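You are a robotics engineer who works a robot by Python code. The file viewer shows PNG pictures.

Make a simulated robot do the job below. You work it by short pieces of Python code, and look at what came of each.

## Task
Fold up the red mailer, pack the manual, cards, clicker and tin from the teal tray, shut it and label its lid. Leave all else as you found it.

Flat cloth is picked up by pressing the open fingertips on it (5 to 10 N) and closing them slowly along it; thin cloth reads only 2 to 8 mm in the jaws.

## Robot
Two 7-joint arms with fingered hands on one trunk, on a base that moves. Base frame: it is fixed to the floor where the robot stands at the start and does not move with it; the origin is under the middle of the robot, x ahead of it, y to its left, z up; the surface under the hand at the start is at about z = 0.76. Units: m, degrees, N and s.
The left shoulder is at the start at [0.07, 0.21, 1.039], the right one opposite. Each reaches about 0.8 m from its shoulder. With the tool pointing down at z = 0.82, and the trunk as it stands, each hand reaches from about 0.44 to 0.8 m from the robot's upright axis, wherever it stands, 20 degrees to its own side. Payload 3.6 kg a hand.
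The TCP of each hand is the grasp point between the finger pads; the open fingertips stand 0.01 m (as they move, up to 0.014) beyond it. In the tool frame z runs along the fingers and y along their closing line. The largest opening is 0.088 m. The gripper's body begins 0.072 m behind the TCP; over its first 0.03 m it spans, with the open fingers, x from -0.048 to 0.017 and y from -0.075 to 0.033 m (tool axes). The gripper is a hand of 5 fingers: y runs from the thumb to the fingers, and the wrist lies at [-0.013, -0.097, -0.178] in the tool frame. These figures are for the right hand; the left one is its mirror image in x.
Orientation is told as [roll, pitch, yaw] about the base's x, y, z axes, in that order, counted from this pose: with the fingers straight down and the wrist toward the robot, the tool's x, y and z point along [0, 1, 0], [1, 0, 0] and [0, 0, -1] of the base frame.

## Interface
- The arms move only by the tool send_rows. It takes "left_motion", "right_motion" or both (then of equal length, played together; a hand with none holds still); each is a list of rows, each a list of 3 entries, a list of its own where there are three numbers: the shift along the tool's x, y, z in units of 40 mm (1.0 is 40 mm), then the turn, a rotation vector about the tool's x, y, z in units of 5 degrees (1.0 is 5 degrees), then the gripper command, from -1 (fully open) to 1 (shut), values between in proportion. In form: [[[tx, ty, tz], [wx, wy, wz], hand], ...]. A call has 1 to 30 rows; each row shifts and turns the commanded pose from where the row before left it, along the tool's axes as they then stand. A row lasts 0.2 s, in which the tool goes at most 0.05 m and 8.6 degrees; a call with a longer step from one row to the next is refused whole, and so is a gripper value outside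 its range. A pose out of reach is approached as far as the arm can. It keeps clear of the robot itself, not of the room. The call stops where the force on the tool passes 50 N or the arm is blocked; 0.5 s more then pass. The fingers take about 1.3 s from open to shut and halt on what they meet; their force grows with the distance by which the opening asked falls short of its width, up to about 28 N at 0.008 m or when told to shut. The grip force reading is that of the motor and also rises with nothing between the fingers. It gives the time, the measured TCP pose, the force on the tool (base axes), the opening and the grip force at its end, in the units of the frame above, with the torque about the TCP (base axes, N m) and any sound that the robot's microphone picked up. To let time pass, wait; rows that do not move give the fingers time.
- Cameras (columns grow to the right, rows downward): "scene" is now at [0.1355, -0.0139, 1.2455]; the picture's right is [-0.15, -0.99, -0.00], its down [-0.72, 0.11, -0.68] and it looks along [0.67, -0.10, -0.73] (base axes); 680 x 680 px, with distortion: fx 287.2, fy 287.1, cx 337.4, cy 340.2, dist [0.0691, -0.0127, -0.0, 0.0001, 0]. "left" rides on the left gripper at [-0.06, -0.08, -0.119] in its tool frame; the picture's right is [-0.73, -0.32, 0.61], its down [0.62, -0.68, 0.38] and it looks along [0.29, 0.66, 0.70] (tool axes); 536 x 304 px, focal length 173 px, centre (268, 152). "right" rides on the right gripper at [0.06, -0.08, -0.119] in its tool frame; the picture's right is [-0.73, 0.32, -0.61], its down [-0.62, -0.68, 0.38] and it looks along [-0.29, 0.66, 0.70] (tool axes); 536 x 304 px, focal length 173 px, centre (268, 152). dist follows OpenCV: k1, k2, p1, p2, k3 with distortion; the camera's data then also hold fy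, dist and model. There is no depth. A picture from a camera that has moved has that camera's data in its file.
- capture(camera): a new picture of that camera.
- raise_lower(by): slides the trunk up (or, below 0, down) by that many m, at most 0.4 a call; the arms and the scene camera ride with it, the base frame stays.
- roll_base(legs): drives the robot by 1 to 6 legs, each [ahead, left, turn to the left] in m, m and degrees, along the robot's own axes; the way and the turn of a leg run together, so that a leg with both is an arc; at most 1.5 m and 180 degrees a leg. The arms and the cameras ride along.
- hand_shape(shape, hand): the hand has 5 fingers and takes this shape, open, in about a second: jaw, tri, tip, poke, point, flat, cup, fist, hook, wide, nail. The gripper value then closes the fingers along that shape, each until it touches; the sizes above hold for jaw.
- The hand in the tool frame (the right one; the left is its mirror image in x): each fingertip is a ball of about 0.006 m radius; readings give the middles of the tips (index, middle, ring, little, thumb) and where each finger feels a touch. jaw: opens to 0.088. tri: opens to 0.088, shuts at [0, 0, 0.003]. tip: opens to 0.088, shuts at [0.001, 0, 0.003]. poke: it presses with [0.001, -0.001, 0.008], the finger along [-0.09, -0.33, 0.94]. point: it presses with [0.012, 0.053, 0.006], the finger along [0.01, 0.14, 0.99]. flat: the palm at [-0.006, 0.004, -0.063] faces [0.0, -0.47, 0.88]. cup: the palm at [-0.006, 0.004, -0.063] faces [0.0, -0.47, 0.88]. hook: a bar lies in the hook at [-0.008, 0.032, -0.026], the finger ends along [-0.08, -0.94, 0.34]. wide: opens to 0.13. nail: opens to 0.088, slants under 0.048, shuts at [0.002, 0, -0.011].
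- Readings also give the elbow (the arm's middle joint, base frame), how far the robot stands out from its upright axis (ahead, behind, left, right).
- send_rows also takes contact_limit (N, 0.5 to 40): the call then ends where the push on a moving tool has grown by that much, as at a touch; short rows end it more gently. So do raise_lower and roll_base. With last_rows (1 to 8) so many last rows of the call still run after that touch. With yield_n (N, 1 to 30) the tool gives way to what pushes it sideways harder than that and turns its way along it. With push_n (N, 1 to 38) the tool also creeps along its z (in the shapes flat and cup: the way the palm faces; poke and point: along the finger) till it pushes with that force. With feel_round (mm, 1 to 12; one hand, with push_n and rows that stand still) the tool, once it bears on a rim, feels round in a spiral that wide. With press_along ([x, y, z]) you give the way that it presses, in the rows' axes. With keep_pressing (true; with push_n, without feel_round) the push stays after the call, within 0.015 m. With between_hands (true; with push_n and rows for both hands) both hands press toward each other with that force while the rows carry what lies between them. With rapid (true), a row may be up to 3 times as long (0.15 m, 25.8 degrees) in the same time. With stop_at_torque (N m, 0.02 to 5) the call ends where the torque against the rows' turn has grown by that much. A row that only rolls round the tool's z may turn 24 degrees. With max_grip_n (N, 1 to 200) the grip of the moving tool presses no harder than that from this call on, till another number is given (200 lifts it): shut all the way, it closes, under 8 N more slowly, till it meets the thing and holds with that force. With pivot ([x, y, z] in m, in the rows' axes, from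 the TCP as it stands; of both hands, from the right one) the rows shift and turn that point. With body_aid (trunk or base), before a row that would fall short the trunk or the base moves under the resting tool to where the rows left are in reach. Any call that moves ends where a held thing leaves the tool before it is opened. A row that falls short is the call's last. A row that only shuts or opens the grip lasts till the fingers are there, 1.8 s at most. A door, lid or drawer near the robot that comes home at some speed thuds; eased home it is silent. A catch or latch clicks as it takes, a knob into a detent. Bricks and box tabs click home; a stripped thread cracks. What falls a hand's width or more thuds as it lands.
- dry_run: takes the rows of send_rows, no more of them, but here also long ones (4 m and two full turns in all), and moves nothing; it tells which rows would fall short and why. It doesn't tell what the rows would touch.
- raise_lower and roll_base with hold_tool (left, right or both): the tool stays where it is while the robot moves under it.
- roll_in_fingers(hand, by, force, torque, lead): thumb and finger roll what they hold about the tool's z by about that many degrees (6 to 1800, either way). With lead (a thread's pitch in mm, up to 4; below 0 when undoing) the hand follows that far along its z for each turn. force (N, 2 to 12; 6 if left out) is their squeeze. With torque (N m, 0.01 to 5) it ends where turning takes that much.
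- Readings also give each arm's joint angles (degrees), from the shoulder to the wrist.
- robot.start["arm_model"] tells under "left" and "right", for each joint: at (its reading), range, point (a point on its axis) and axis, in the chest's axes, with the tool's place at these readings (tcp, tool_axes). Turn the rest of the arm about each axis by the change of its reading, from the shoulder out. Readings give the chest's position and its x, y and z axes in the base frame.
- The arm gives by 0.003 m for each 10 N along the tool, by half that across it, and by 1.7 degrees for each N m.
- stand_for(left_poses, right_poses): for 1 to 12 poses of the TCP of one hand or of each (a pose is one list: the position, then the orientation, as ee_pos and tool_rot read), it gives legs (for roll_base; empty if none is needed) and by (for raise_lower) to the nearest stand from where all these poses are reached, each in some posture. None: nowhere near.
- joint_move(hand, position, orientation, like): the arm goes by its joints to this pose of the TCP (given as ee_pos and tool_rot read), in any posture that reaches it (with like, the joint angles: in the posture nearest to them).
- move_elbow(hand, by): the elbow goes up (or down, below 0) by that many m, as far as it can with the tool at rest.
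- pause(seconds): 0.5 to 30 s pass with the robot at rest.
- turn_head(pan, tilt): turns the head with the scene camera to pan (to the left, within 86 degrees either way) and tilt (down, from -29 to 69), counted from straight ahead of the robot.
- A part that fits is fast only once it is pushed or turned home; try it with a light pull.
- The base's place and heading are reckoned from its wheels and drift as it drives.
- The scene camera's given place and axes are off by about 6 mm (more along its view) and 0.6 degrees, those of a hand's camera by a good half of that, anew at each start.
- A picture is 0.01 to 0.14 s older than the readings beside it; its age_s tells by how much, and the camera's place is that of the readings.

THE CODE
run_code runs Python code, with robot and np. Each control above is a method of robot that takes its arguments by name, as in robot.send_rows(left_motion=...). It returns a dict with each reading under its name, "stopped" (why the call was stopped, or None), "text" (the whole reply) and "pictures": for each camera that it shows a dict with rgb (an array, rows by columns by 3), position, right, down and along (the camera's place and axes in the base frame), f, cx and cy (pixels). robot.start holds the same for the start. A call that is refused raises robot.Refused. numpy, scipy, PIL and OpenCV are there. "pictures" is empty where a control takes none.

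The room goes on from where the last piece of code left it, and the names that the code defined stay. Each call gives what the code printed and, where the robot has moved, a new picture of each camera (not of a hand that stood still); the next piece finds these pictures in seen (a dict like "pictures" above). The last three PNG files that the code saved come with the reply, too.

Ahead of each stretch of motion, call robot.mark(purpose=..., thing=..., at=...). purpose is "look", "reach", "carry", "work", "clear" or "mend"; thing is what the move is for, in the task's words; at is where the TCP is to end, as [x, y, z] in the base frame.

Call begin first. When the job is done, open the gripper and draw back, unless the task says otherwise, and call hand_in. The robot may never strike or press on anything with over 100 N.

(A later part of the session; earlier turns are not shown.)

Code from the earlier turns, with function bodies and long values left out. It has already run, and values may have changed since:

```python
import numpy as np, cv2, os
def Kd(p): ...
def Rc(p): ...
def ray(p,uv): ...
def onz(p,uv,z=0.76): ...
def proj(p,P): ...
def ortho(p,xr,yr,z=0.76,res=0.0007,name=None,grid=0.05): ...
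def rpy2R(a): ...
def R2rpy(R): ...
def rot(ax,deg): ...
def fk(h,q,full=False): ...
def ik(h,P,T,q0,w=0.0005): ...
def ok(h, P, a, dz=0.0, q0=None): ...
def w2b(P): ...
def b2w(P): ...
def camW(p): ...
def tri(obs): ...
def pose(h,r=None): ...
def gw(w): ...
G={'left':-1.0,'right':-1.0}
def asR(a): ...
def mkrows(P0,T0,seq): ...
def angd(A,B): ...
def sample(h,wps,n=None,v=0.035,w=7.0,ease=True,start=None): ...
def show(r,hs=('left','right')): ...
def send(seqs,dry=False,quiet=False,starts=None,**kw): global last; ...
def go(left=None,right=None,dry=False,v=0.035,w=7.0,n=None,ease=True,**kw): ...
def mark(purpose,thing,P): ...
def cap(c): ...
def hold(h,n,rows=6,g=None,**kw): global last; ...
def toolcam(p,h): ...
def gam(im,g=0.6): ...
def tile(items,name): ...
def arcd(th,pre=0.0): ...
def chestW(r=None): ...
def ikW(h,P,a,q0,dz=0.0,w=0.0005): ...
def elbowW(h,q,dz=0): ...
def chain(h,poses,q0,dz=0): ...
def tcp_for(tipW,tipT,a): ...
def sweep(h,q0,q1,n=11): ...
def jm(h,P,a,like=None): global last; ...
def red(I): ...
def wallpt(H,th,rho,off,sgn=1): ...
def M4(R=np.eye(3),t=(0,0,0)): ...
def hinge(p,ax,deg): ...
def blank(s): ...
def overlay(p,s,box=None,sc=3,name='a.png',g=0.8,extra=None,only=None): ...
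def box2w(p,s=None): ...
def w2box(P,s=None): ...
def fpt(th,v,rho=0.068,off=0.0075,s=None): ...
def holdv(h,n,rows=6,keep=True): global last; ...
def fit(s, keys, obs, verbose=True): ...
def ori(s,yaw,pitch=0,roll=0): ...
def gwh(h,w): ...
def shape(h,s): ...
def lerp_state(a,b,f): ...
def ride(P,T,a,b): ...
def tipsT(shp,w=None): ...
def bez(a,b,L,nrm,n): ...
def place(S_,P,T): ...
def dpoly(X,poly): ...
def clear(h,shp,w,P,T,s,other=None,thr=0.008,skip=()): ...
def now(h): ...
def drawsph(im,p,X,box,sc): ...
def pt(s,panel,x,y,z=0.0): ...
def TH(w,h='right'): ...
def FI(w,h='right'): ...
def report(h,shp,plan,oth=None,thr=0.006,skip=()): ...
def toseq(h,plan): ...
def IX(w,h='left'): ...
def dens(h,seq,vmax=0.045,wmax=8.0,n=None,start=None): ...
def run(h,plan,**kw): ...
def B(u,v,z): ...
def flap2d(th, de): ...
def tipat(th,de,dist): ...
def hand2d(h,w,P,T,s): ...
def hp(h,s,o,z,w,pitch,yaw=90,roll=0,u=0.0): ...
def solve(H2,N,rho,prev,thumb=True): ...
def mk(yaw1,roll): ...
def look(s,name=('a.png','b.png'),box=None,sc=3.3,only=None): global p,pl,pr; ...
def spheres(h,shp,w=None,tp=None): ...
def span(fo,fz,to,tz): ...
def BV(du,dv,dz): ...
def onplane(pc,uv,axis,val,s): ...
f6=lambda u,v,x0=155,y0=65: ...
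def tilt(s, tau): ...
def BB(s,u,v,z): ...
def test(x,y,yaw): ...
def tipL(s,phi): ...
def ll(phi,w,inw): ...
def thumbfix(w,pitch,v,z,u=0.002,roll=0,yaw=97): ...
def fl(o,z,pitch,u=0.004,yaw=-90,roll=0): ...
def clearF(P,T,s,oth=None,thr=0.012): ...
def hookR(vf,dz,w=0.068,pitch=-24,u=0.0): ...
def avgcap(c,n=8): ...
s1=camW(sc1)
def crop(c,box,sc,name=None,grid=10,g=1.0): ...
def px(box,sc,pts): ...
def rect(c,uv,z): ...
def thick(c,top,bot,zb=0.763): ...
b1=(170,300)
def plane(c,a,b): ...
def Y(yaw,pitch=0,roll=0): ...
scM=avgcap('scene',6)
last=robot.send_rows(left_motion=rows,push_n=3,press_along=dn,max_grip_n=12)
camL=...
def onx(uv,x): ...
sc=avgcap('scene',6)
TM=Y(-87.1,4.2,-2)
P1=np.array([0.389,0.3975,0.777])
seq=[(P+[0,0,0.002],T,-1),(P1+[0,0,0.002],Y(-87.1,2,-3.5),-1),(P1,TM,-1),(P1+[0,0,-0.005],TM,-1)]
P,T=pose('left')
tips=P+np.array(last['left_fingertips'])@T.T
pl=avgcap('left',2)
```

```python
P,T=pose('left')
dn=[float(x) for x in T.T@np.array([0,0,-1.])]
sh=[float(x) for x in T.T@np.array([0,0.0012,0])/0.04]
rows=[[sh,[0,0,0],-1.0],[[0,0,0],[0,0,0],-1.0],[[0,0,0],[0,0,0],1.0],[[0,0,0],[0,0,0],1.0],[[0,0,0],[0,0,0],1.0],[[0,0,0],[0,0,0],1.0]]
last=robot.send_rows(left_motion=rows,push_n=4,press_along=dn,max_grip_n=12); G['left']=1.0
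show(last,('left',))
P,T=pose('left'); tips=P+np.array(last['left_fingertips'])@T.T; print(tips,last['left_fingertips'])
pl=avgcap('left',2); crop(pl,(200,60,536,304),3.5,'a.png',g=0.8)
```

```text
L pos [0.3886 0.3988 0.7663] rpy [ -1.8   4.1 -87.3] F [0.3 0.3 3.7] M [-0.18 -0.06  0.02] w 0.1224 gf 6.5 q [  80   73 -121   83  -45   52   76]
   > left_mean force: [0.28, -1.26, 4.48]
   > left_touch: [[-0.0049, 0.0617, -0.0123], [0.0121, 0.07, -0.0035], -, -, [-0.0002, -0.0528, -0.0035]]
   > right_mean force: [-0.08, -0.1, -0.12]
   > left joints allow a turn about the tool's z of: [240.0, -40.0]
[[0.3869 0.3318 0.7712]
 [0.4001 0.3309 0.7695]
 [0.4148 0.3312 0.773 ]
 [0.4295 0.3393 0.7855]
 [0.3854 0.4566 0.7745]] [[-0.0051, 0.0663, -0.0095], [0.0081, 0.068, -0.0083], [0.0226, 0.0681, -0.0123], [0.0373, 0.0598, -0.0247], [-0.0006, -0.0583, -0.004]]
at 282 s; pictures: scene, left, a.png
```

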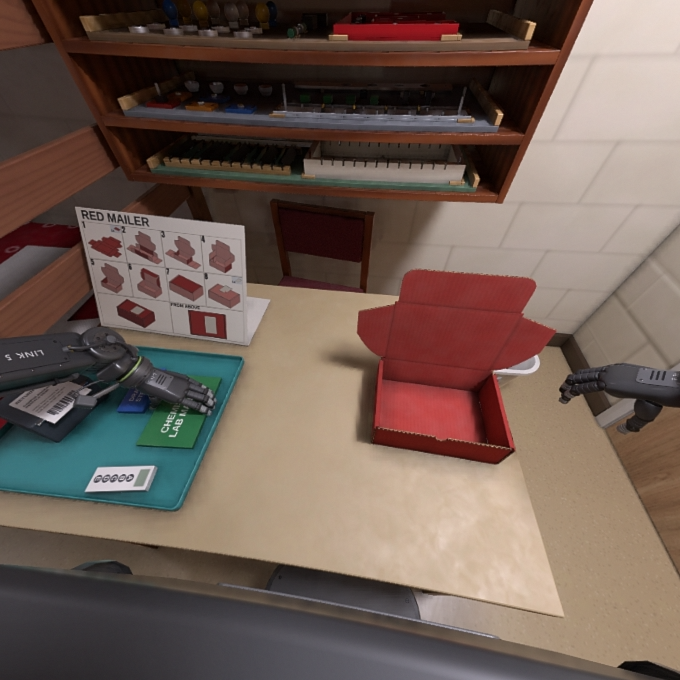

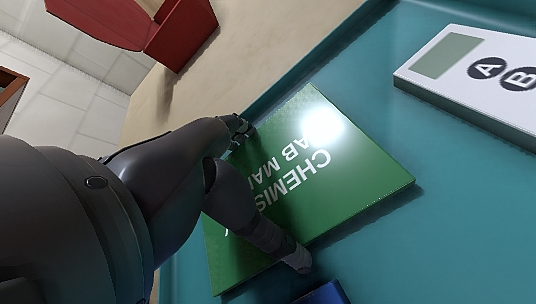

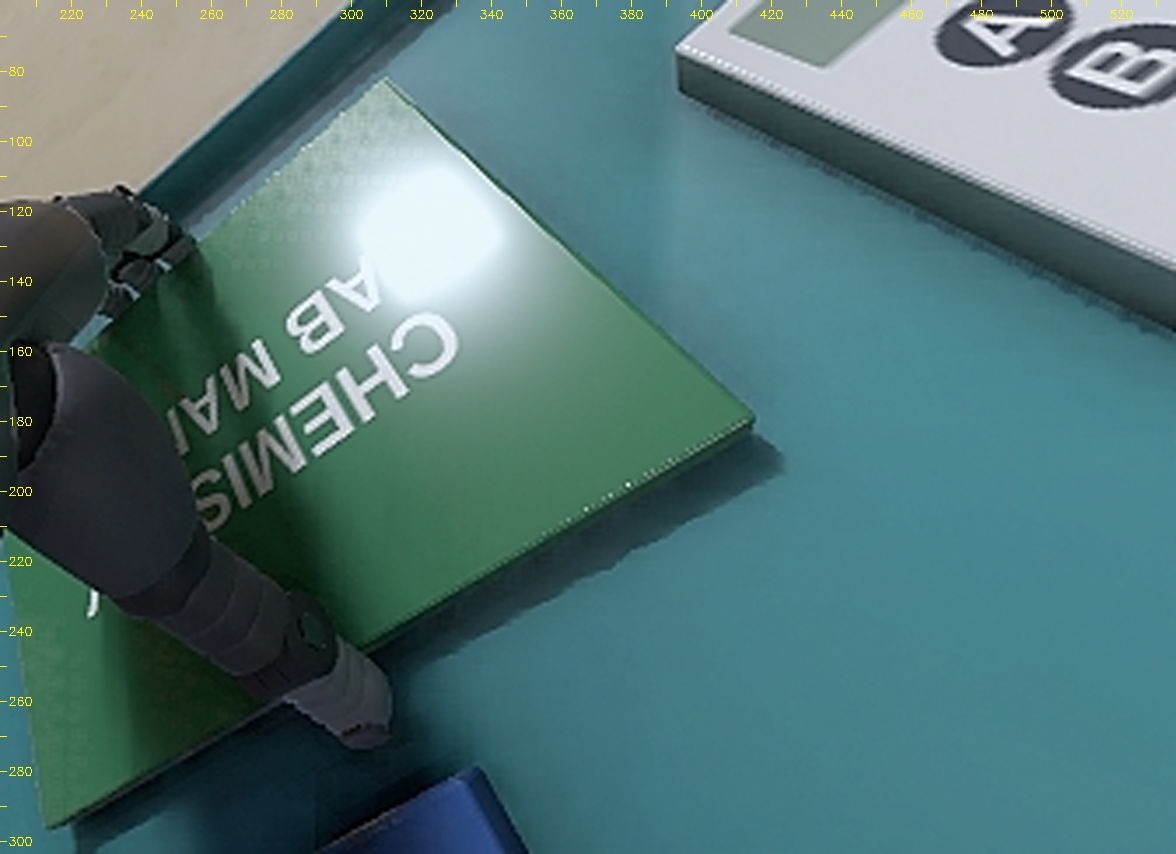

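```python
P,T=pose('left')
dn=[float(x) for x in T.T@np.array([0,0,-1.])]
Z=[0,0,0]
rows=[[Z,Z,1.0],[Z,[-0.17,0,0],1.0],[Z,[-0.17,0,0],1.0],[Z,[-0.17,0,0],1.0],[Z,Z,1.0],[Z,Z,1.0]]
last=robot.send_rows(left_motion=rows,push_n=6,press_along=dn,max_grip_n=3,pivot=[0,0.066,-0.008])
show(last,('left',))
P,T=pose('left'); tips=P+np.array(last['left_fingertips'])@T.T; print(tips,last['left_fingertips'])
pl=avgcap('left',2); crop(pl,(200,60,536,304),3.5,'a.png',g=0.8)
```

```text
L pos [0.3884 0.398  0.7622] rpy [ -2.    1.7 -87.3] F [0.4 0.5 4.4] M [-0.02 -0.04  0.01] w 0.1231 gf 2.7 q [  78   72 -120   81  -41   53   72]
   > left_mean force: [0.46, 0.59, 4.4]
   > left_touch: [[-0.0051, 0.0635, -0.0129], [0.013, 0.0722, -0.0028], -, -, [0.0001, -0.0541, -0.0083]]
   > right_mean force: [-0.08, -0.07, -0.1]
   > left joints allow a turn about the tool's z of: [240.0, -50.0]
[[0.3877 0.3289 0.7714]
 [0.4019 0.3294 0.7688]
 [0.4146 0.3308 0.7717]
 [0.4293 0.3394 0.7838]
 [0.385  0.4585 0.7689]] [[-0.0043, 0.0687, -0.0111], [0.01, 0.0689, -0.009], [0.0226, 0.0681, -0.0123], [0.0373, 0.0598, -0.0247], [-0.0007, -0.0608, -0.0049]]
at 284 s; pictures: scene, left, a.png
```

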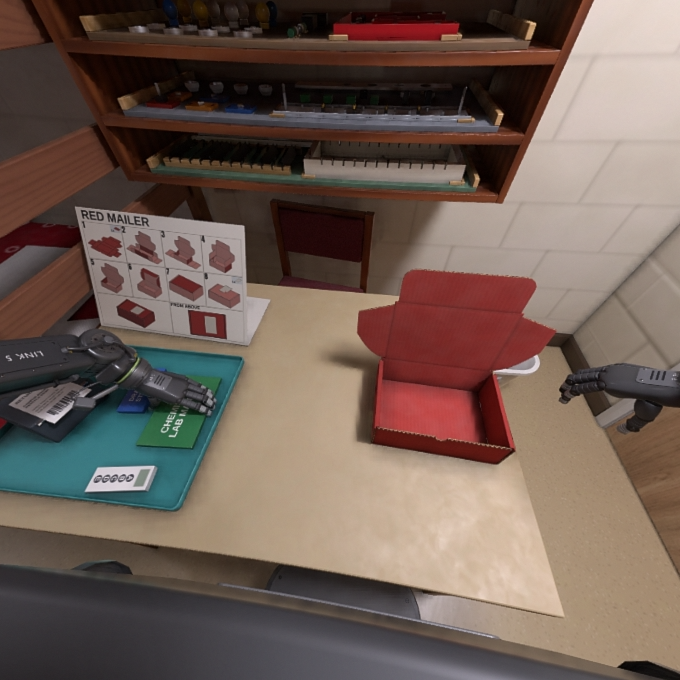

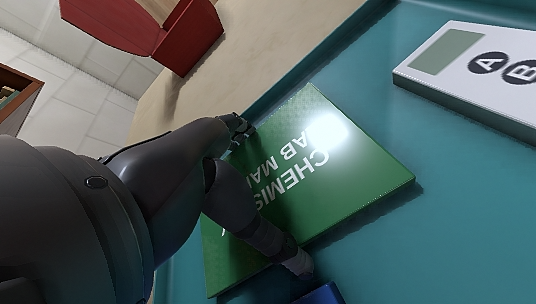

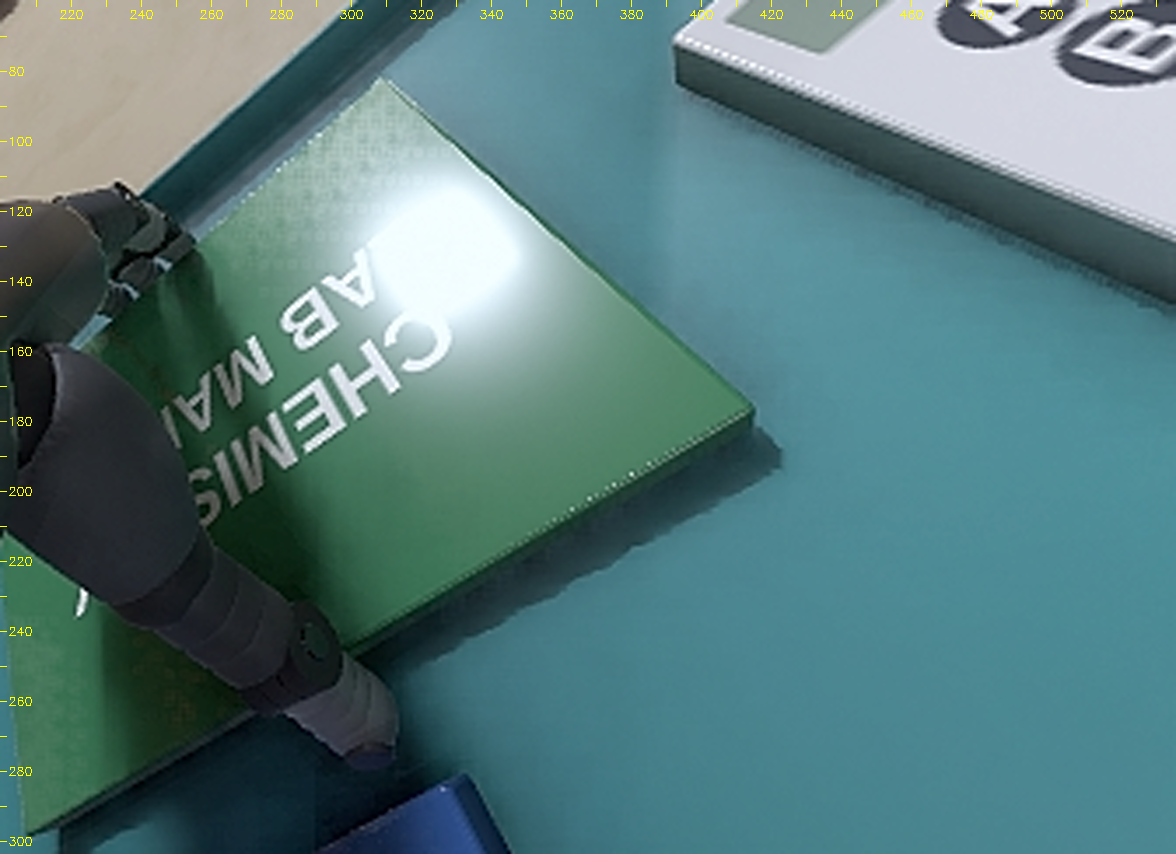

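```python
P,T=pose('left')
mark('carry','manual',P+[0,0,0.015])
seq=[(P,T,1.0)]*3+[(P+[0,0,z],T,1.0) for z in (0.001,0.002,0.003,0.004,0.005)]
r=send({'left':seq},max_grip_n=10)
P,T=pose('left'); tips=P+np.array(last['left_fingertips'])@T.T; print(tips,last['left_fingertips'])
pl=avgcap('left',2); crop(pl,(200,60,536,304),3.5,'a.png',g=0.8)
```

```text
L pos [0.3884 0.4003 0.7658] rpy [ -1.9   2.  -87.3] F [0.7 0.2 1. ] M [ 0.12  0.02 -0.03] w 0.123 gf 10.2 q [  79   73 -120   82  -42   54   73]
   > left_touch: [[-0.0051, 0.0632, -0.0098], [0.0098, 0.0631, -0.009], [0.0231, 0.0632, -0.0105], -, [0.0, -0.0525, -0.0062]]
   > left joints allow a turn about the tool's z of: [240.0, -50.0]
[[0.387  0.3334 0.7733]
 [0.4015 0.3329 0.7717]
 [0.4146 0.333  0.775 ]
 [0.4293 0.3416 0.7871]
 [0.3855 0.4579 0.7722]] [[-0.0049, 0.0665, -0.0097], [0.0097, 0.0677, -0.0086], [0.0226, 0.0681, -0.0123], [0.0373, 0.0598, -0.0247], [-0.0003, -0.0578, -0.0044]]
at 286 s; pictures: scene, left, a.png
```

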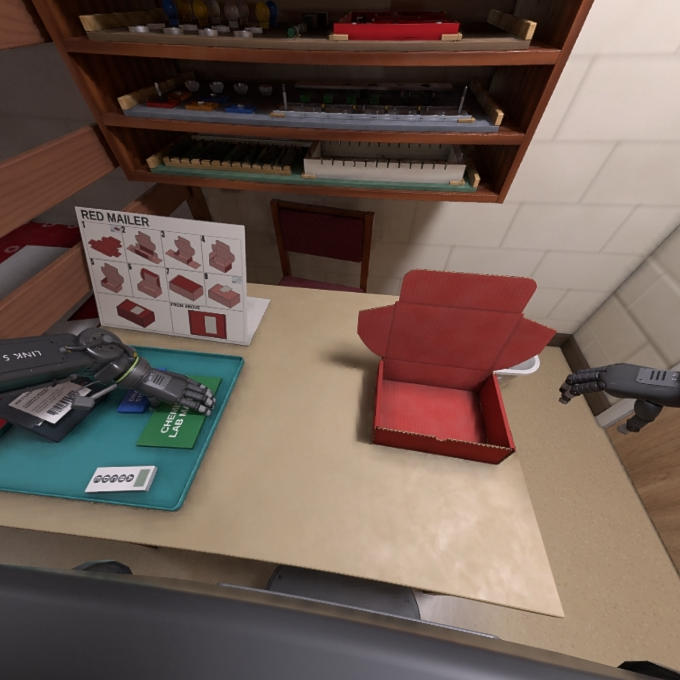

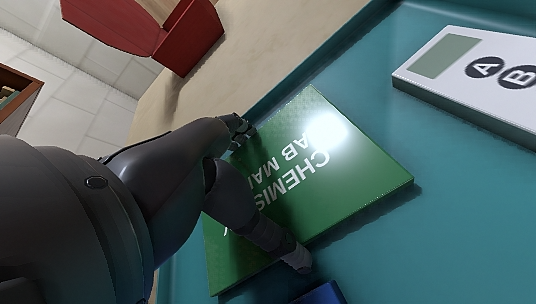

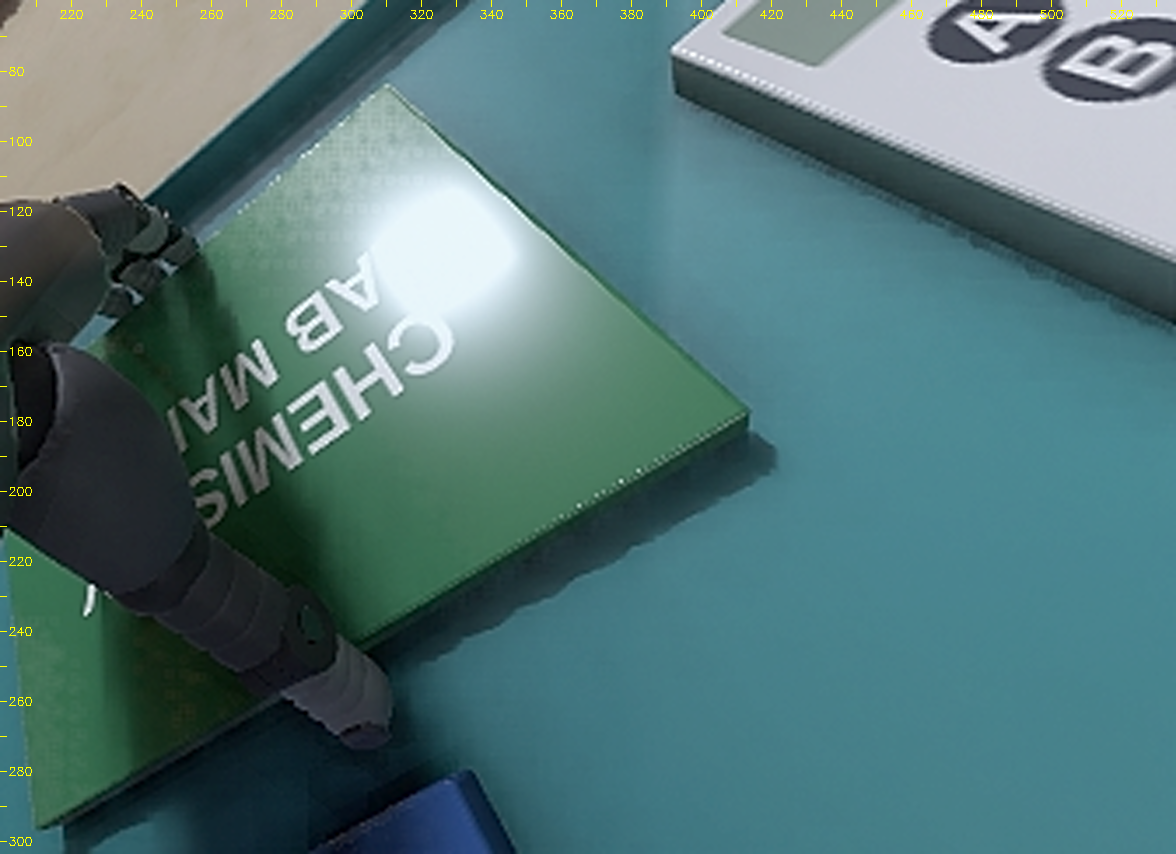

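```python
P,T=pose('left')
seq=[(P+[0,0,z],T,1.0) for z in (0.002,0.004,0.007)]+[(P+[0,0,0.007],T,1.0)]*2
r=send({'left':seq})
P,T=pose('left'); tips=P+np.array(last['left_fingertips'])@T.T; print(tips,last['left_fingertips'])
pl=avgcap('left',2); crop(pl,(200,60,536,304),3.5,'a.png',g=0.8)
```

```text
L pos [0.3896 0.3989 0.7731] rpy [ -1.9   1.9 -87.3] F [-0.1  0.1  1.4] M [0.01 0.04 0.01] w 0.1198 gf 5.2 q [  80   74 -120   82  -43   54   74]
   > left_mean force: [-0.34, -0.36, 0.6]
   > left_touch: [-, -, -, -, [-0.0004, -0.0525, -0.0003]]
   > right_mean force: [0.23, 0.21, -0.17]
   > left joints allow a turn about the tool's z of: [280.0, -50.0]
[[0.3868 0.332  0.7799]
 [0.4032 0.3333 0.7783]
 [0.4161 0.3337 0.7816]
 [0.4305 0.3402 0.7946]
 [0.3875 0.4559 0.7783]] [[-0.0062, 0.0664, -0.0088], [0.0103, 0.0659, -0.0077], [0.023, 0.066, -0.0115], [0.0373, 0.0598, -0.0247], [0.0005, -0.0572, -0.0033]]
at 287 s; pictures: scene, left, a.png
```

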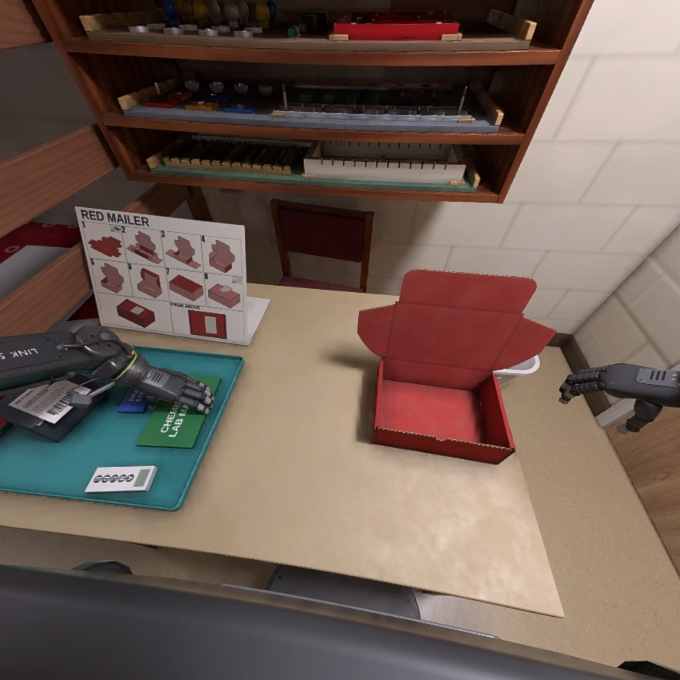

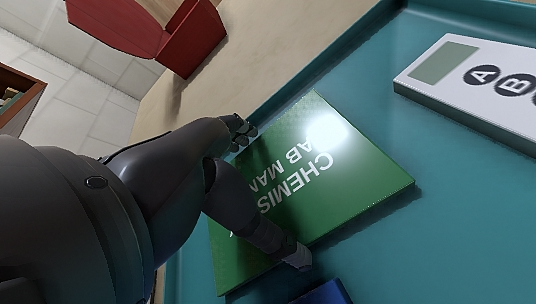

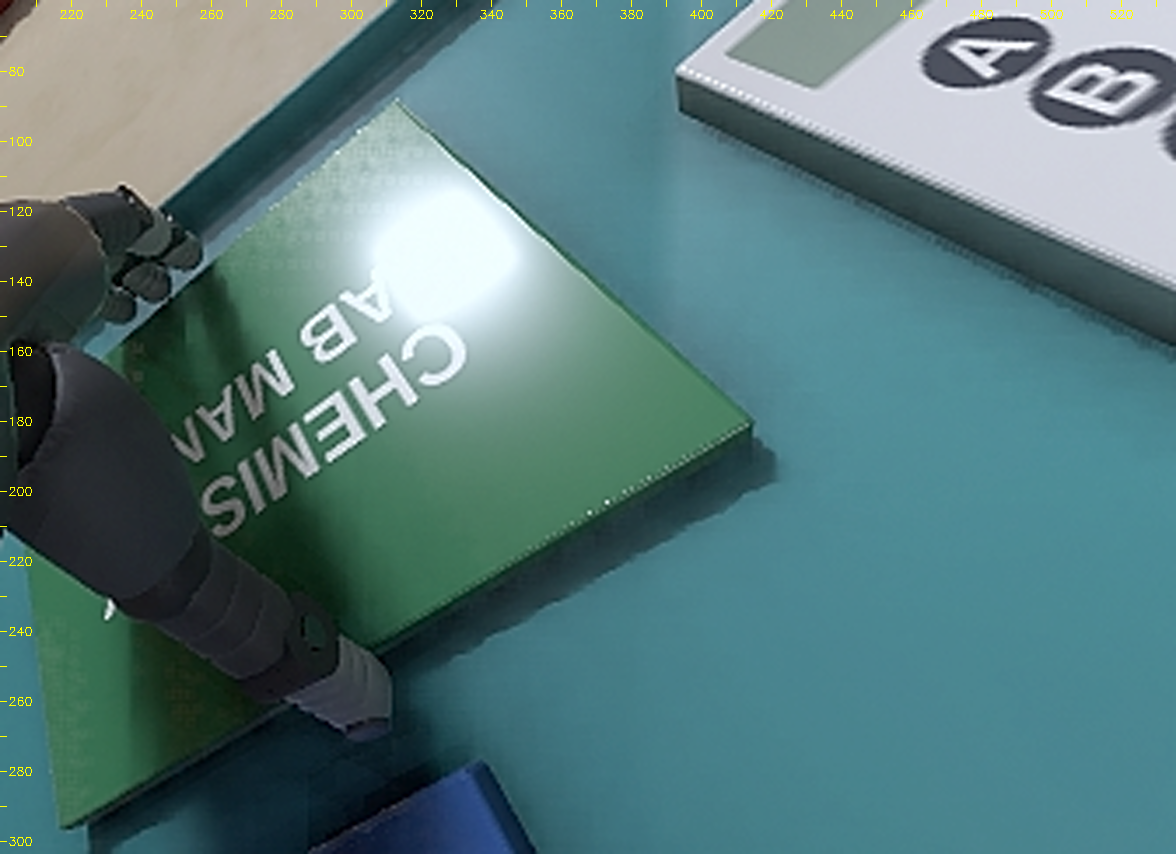

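```python
THB=np.array([0,-0.050,0.001])
yawM=-88.0
def thp(tip,pitch,yaw=yawM,roll=0,th=THB):
    T=Y(yaw,pitch,roll); return np.array(tip)-T@th,T
yp=0.317; zf=0.7635; Rm=0.116
def edge(gam_,extra=0.007,h=0.006):
    g=np.radians(gam_); return np.array([0.39,yp+0.010*np.sin(g)+(Rm+extra)*np.cos(g)-h*np.sin(g),zf+(Rm+extra)*np.sin(g)+h*np.cos(g)])
g88=gwh('left',0.088)
plan=[thp([0.388,0.461,0.785],-5),thp([0.388,0.461,0.77],-9),thp(edge(0),-9),thp(edge(20),-9),thp(edge(40),-12),thp(edge(50),-25),thp(edge(55),-38),thp(edge(58),-48)]
seq=dens('left',[(P,T,g88) for P,T in plan])
send({'left':seq},dry=True)
q=chain('left',plan,last['left_joint angles'])
for P,T in plan: print('wrist',P+T@np.array([0.013,-0.097,-0.178]),'cam',P+T@np.array([-0.06,-0.08,-0.119]))
# label and dispenser from two scene views
LB=[tri([(s1,a),(scM,b)]) for a,b in zip(px(b1,7,[(476,289),(751,487),(508,682),(233,447)]),px((0,290),5,[(228,420),(456,492),(270,667),(36,573)]))]
for x in LB: print(x)
print(onz(scM,px((0,290),5,[(540,517),(285,762)]),0.763))
```

```text
left hand would fall short: row 9, 10 (row 9: joint 6 at its end (1 is at the shoulder); short by 0.003 m and 3.0 degrees; no clear posture reaches the last pose from here; it does with the base 0.071 m ahead and 0.071 to the left; it does with the tool turned by [15.0, 3.0, 0.0] degrees about the base axes; with body_aid the robot looks for a place from which the rows are in reach)
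left fingertips at the last pose, as now bent (base frame): [[0.378, 0.1, 0.964], [0.394, 0.102, 0.964], [0.407, 0.106, 0.966], [0.418, 0.123, 0.97], [0.371, 0.178, 0.869]]
[0.39  0.411 0.79 ] [  0.  -5. -88.] [  78   75 -117   78  -34   61   64] err 0.000 0.0 elbow [0.17 0.5  1.14]
[0.39  0.412 0.779] [  0.  -9. -88.] [  73   72 -115   72  -27   64   58] err 0.000 0.0 elbow [0.18 0.5  1.13]
[0.392 0.391 0.778] [  0.  -9. -88.] [  74   72 -116   76  -29   60   60] err 0.000 0.0 elbow [0.18 0.5  1.13]
[0.392 0.385 0.82 ] [  0.  -9. -88.] [  80   77 -115   83  -34   62   68] err 0.000 0.0 elbow [0.16 0.5  1.14]
[0.392 0.365 0.859] [  0. -12. -88.] [  84   80 -113   89  -35   64   74] err 0.000 0.0 elbow [0.14 0.51 1.15]
[0.392 0.354 0.884] [  0. -25. -88.] [  81   80 -111   85  -21   71   65] err 0.000 0.0 elbow [0.14 0.51 1.15]
[0.391 0.352 0.899] [ -0. -38. -88.] [  94   75 -134   78   -1   80   53] err 0.000 0.5 elbow [0.17 0.5  1.16]
[0.391 0.353 0.909] [  0. -48. -88.] [  74   80 -111   79    0   80   54] err 0.003 6.6 elbow [0.14 0.51 1.14]
wrist [0.3988 0.5238 0.9592] cam [0.3266 0.4992 0.9019]
wrist [0.3984 0.5358 0.9394] cam [0.3263 0.5073 0.8838]
wrist [0.4004 0.5148 0.9389] cam [0.3283 0.4863 0.8833]
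wrist [0.4004 0.5088 0.9807] cam [0.3283 0.4802 0.925 ]
wrist [0.4001 0.4974 1.0125] cam [0.3281 0.466  0.9583]
wrist [0.3989 0.5178 1.0039] cam [0.3273 0.4749 0.9577]
wrist [0.3979 0.5384 0.9798] cam [0.3266 0.4862 0.9438]
wrist [0.3973 0.5504 0.9558] cam [0.3262 0.4927 0.929 ]
(array([0.3902, 0.6556, 0.8474]), [0.0001, 0.0001])
(array([0.3717, 0.5498, 0.8412]), [0.001, 0.001])
(array([0.2961, 0.5649, 0.8413]), [0.0003, 0.0003])
(array([0.3203, 0.6767, 0.8421]), [0.0004, 0.0004])
[[0.401  0.5851 0.763 ]
 [0.2847 0.6107 0.763 ]]
at 287 s; pictures: scene
```

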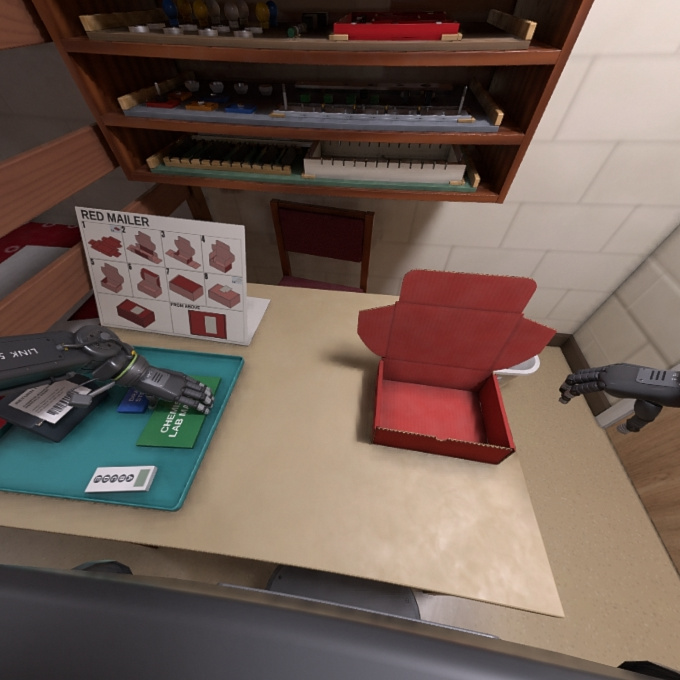

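```python
P,T=pose('left')
Pa,Ta=thp([0.388,0.4605,0.783],-8,-87.5)
mark('mend','manual',thp([0.39,0.44,0.77],-8)[0])
seq=[(P+[0,0,0.008],T,gwh('left',0.11)),(P*0.4+Pa*0.6+[0,0,0.003],Y(-87.5,-4,-1),g88),(Pa,Ta,g88),(Pa+[0,0,-0.006],Ta,g88),(Pa+[0,0,-0.008],Ta,g88)]
r=send({'left':seq},quiet=True,max_grip_n=20)
P,T=pose('left'); tips=P+np.array(last['left_fingertips'])@T.T; print(tips,last['left_fingertips'])
r=send({'left':[(P+[0,0,-d],T,g88) for d in (0.003,0.006,0.008)]},contact_limit=2.5)
P,T=pose('left'); tips=P+np.array(last['left_fingertips'])@T.T; print(tips,last['left_fingertips'])
pl=avgcap('left',2); crop(pl,(200,60,536,304),3.5,'a.png',g=0.8)
```

```text
[[0.3879 0.3379 0.7843]
 [0.4031 0.3372 0.7842]
 [0.4158 0.3355 0.7874]
 [0.4306 0.3427 0.7989]
 [0.3873 0.4526 0.7796]] [[-0.0046, 0.0623, -0.0074], [0.0105, 0.0637, -0.0078], [0.023, 0.066, -0.0115], [0.0377, 0.0592, -0.0234], [0.0004, -0.0521, -0.0002]]
STOPPED: stopped in row 2 (left hand): the force on the tool changed by as much as was asked; the commanded pose now lies on the row's line, as far along as the tool got
L pos [0.3876 0.4007 0.7809] rpy [ -2.1   2.1 -87.1] F [-0.7  2.4  4.3] M [0.18 0.03 0.02] w 0.1053 gf 20.1 q [  80   75 -119   83  -44   55   75]
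   > left_touch: [-, -, -, -, [0.001, -0.0339, 0.0084]]
   > left joints allow a turn about the tool's z of: [280.0, -50.0]
   > stopped in row 2 (left hand): the force on the tool changed by as much as was asked; the commanded pose now lies on the row's line, as far along as the tool got
[[0.3854 0.3515 0.7796]
 [0.3998 0.3456 0.7816]
 [0.4141 0.3392 0.785 ]
 [0.4283 0.3458 0.7988]
 [0.3864 0.434  0.7801]] [[-0.0047, 0.0491, -0.0003], [0.0093, 0.0556, -0.0031], [0.0231, 0.0626, -0.0072], [0.0371, 0.0562, -0.0213], [0.0005, -0.0332, 0.002]]
at 290 s; pictures: scene, left, a.png
```

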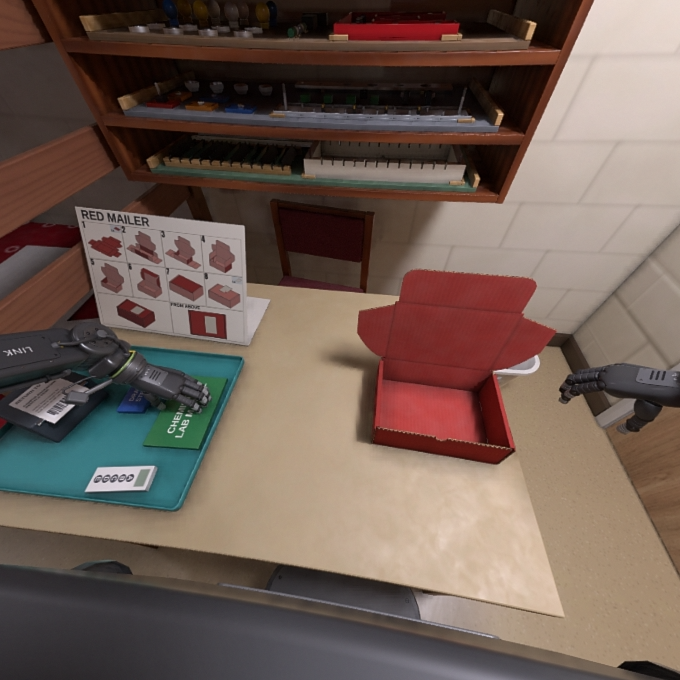

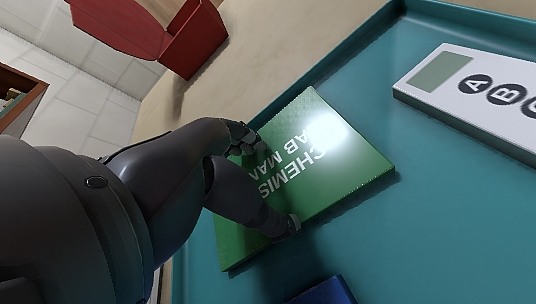

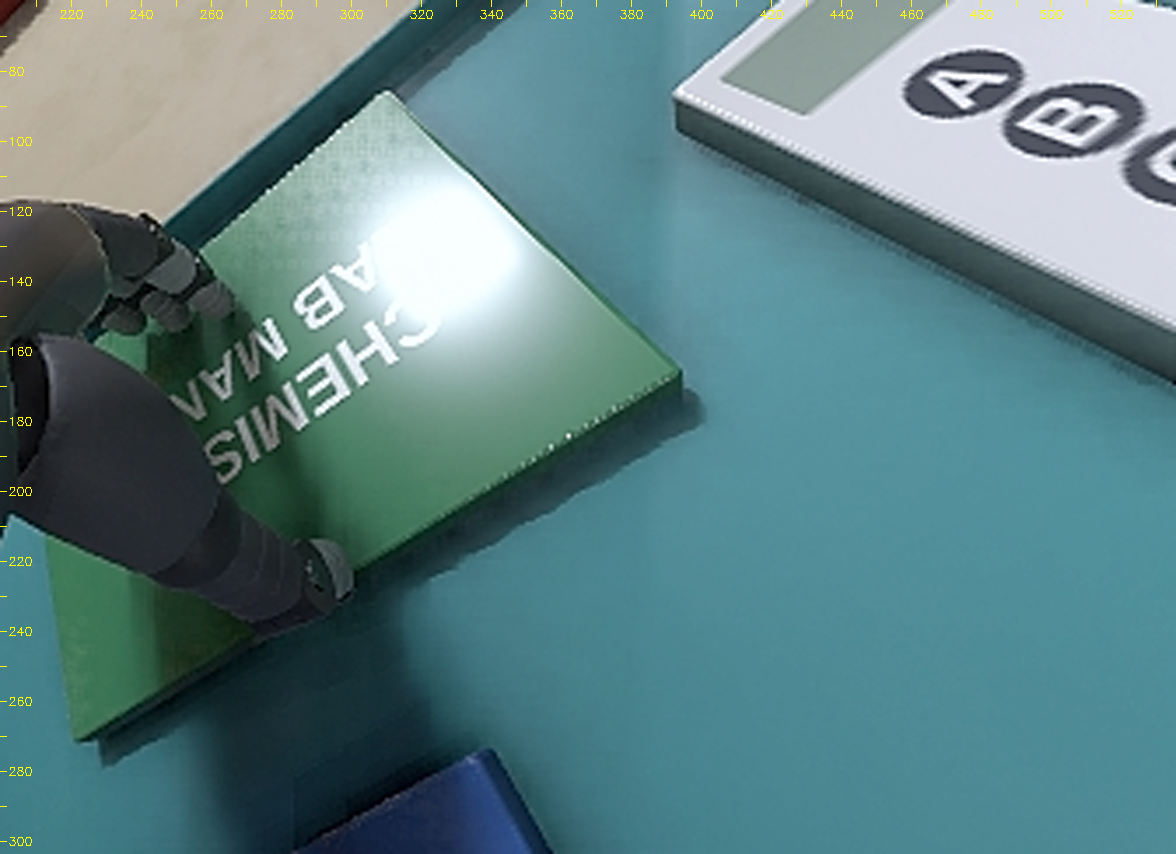

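```python
X=onz(pl,px((200,60),3.5,[(385,91),(682,372),(77,741)]),0.7715); print(X)
print('rim top',onz(pl,px((200,60),3.5,[(170,218),(420,0)]),0.776))
yl=np.interp(0.39,X[1:,0],X[1:,1]); print('left edge',yl)
P,T=pose('left')
Pa,Ta=thp([0.389,yl+0.0125,0.784],-8,-87.5)
mark('mend','manual',Pa+[0,0,-0.013])
seq=[(P+[0,0,0.003],T,-1),(P+[0,0,0.008],Y(-87.3,0,-1.5),-1),(P+[0,0,0.011],Y(-87.3,-2,-1),-1),(Pa+[0,0,0.003],Y(-87.5,-5,-0.5),g88),(Pa,Ta,g88),(Pa+[0,0,-0.003],Ta,g88),(Pa+[0,0,-0.004],Ta,g88)]
r=send({'left':seq})
P,T=pose('left'); tips=P+np.array(last['left_fingertips'])@T.T; print(tips,last['left_fingertips'])
pl=avgcap('left',2); crop(pl,(200,60,536,304),3.5,'a.png',g=0.8)
```

```text
[[0.3106 0.3234 0.7715]
 [0.3063 0.4364 0.7715]
 [0.4716 0.4424 0.7715]]
rim top [[0.3908 0.3078 0.776 ]
 [0.2867 0.3067 0.776 ]]
left edge 0.43942018322882415
L pos [0.3918 0.4014 0.7865] rpy [ -0.2  -8.6 -87.6] F [-0.5  0.5 -0.5] M [ 0.01 -0.01  0.  ] w 0.0762 gf 0.0 q [  75   74 -115   76  -30   62   61]
   > left joints allow a turn about the tool's z of: [270.0, -60.0]
[[0.3885 0.3601 0.7882]
 [0.4024 0.3555 0.7894]
 [0.4169 0.3519 0.7941]
 [0.4295 0.3576 0.809 ]
 [0.3901 0.4407 0.7779]] [[-0.0051, 0.0409, 0.0045], [0.0086, 0.0462, 0.004], [0.023, 0.0511, 0.0], [0.0357, 0.0482, -0.0156], [-0.0001, -0.0402, 0.0026]]
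at 292 s; pictures: scene, left, a.png
```

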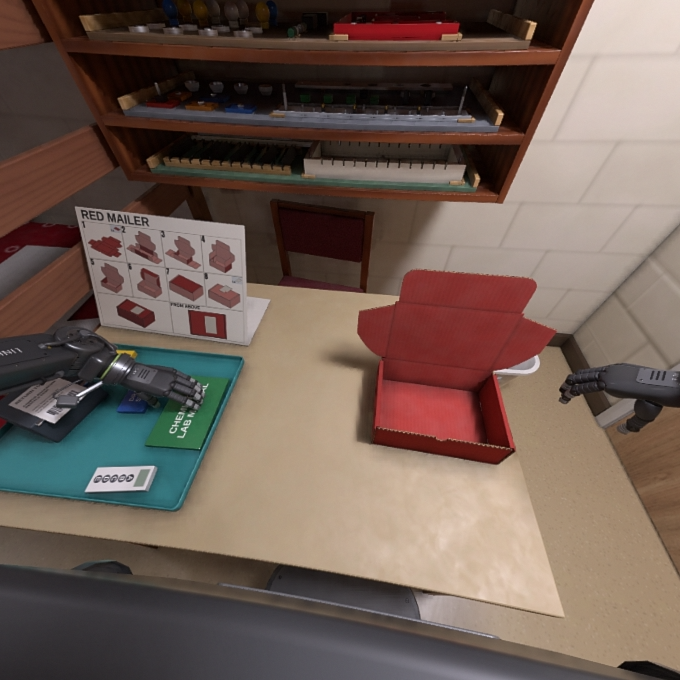

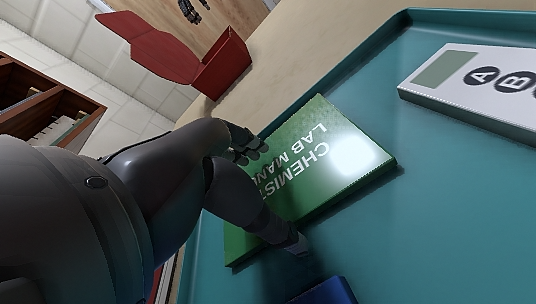

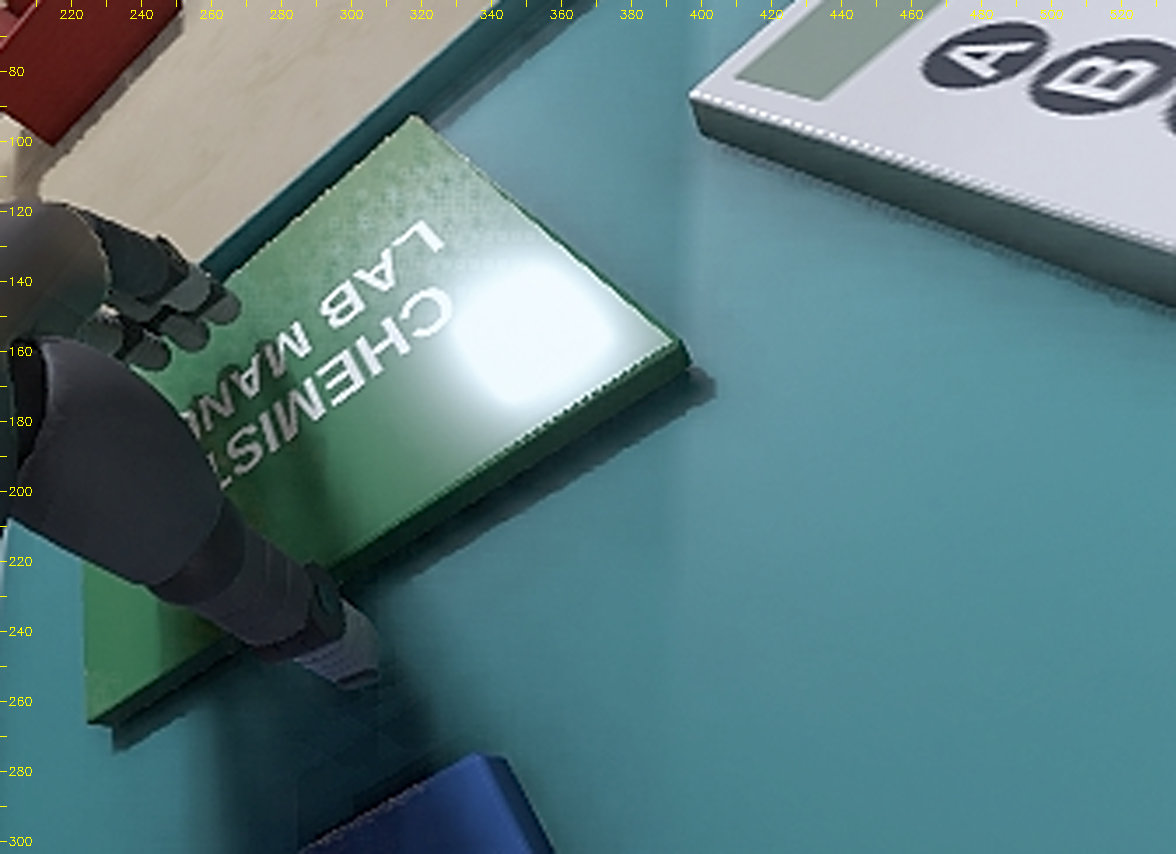

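```python
g76=gwh('left',0.076); TH76=np.array([0,-0.044,0.0022])
Pa,Ta=thp([0.389,0.4505,0.776],-9.5,-88,th=TH76)
mark('work','manual',Pa+[0,-0.016,-0.006])
r=send({'left':[(Pa+[0,0,0.001],Ta,g76),(Pa,Ta,g76)]+[(Pa+[0,0,-d],Ta,g76) for d in (0.003,0.006,0.0085)]},contact_limit=2.5)
P,T=pose('left'); tips=P+np.array(last['left_fingertips'])@T.T; print(tips,last['left_fingertips'])
pl=avgcap('left',2); crop(pl,(200,60,536,304),3.5,'a.png',g=0.8)
```

```text
STOPPED: stopped in row 5 (left hand): the force on the tool changed by as much as was asked; the commanded pose now lies on the row's line, as far along as the tool got
L pos [0.39   0.4079 0.7805] rpy [  0.2  -9.4 -88.2] F [-0.8  0.   0.7] M [-0.01  0.01 -0.04] w 0.0742 gf 0.1 q [  73   73 -114   73  -28   64   58]
   > left joints allow a turn about the tool's z of: [270.0, -60.0]
   > stopped in row 5 (left hand): the force on the tool changed by as much as was asked; the commanded pose now lies on the row's line, as far along as the tool got
[[0.3863 0.3651 0.7844]
 [0.4001 0.3647 0.784 ]
 [0.4143 0.3654 0.7882]
 [0.427  0.368  0.8012]
 [0.3882 0.4504 0.7717]] [[-0.005, 0.0427, 0.0031], [0.0087, 0.0435, 0.0037], [0.023, 0.0439, -0.0005], [0.0358, 0.0439, -0.0136], [-0.0004, -0.0434, 0.0017]]
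at 294 s; pictures: scene, left, a.png
```

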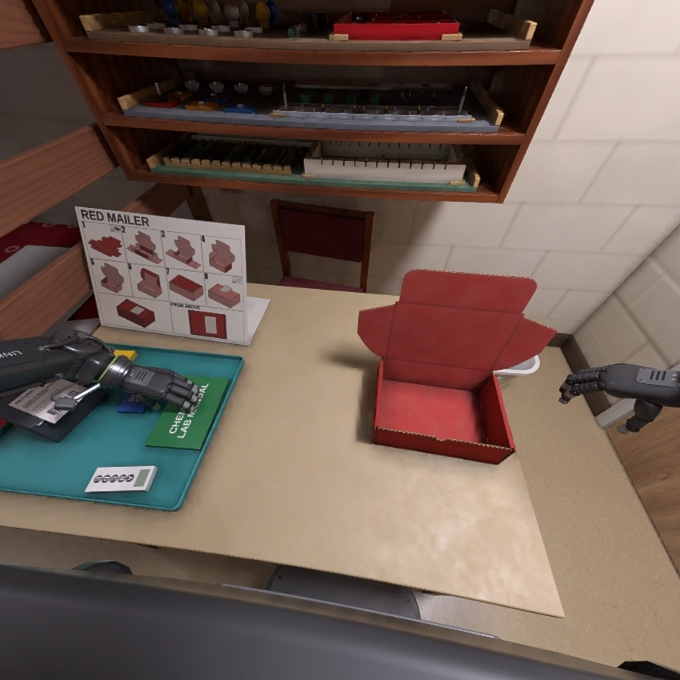

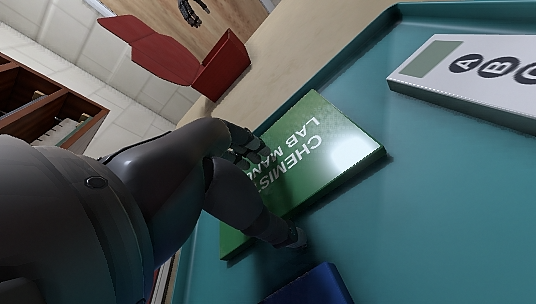

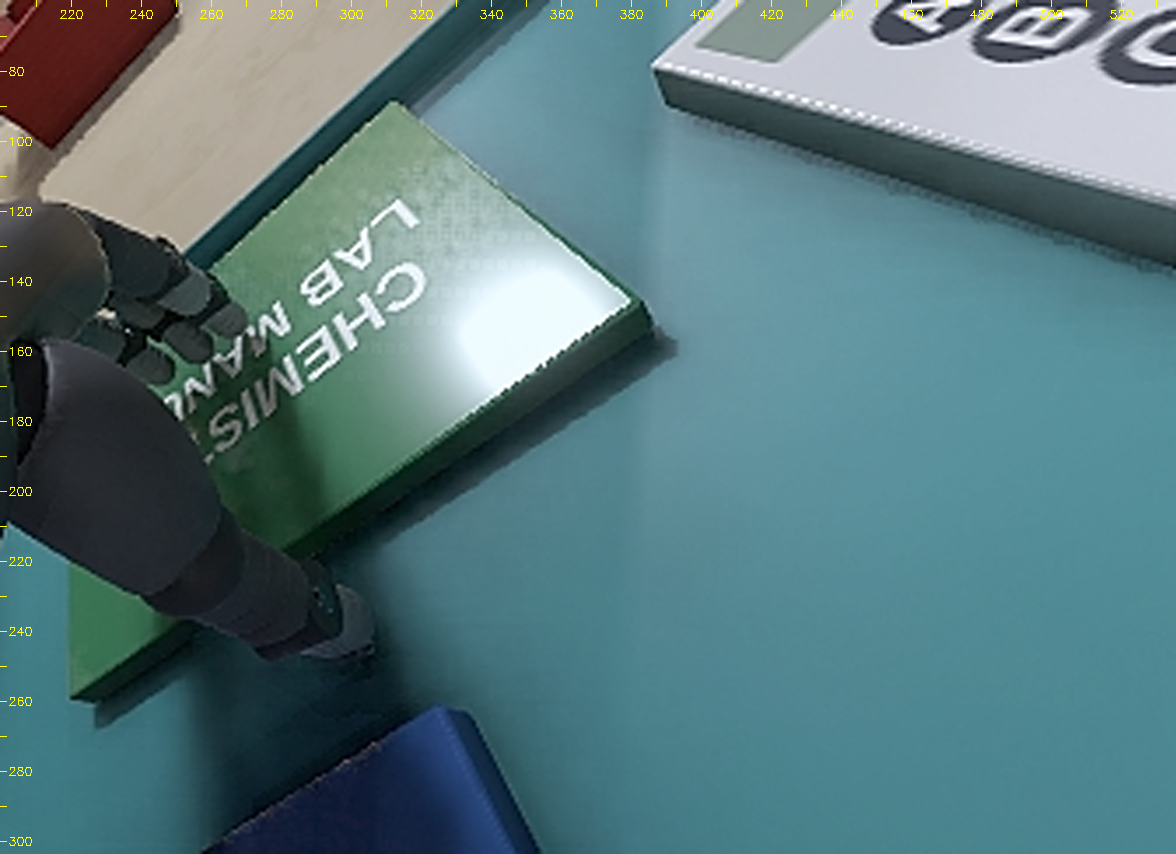

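```python
P,T=pose('left')
r=send({'left':[(P+[0,-d,-0.0007],T,g76) for d in (0.005,0.010,0.014,0.017,0.020,0.023,0.026)]},contact_limit=4)
P,T=pose('left'); tips=P+np.array(last['left_fingertips'])@T.T; print(tips,last['left_fingertips'])
pl=avgcap('left',2); crop(pl,(200,60,536,304),3.5,'a.png',g=0.8)
```

```text
L pos [0.39   0.384  0.7791] rpy [  0.4  -9.2 -88.1] F [0.3 2.2 2.9] M [ 0.2   0.   -0.01] w 0.0753 gf 0.0 q [  73   74 -114   78  -30   59   61]
   > left_touch: [-, -, -, -, [-0.0009, -0.049, 0.0053]]
   > left joints allow a turn about the tool's z of: [280.0, -60.0]
[[0.3864 0.3412 0.7828]
 [0.4001 0.3408 0.7825]
 [0.4144 0.3415 0.7868]
 [0.427  0.3441 0.7998]
 [0.3887 0.4294 0.7694]] [[-0.005, 0.0427, 0.0031], [0.0087, 0.0435, 0.0037], [0.023, 0.0439, -0.0005], [0.0358, 0.0439, -0.0136], [0.0002, -0.0464, 0.0023]]
at 296 s; pictures: scene, left, a.png
```

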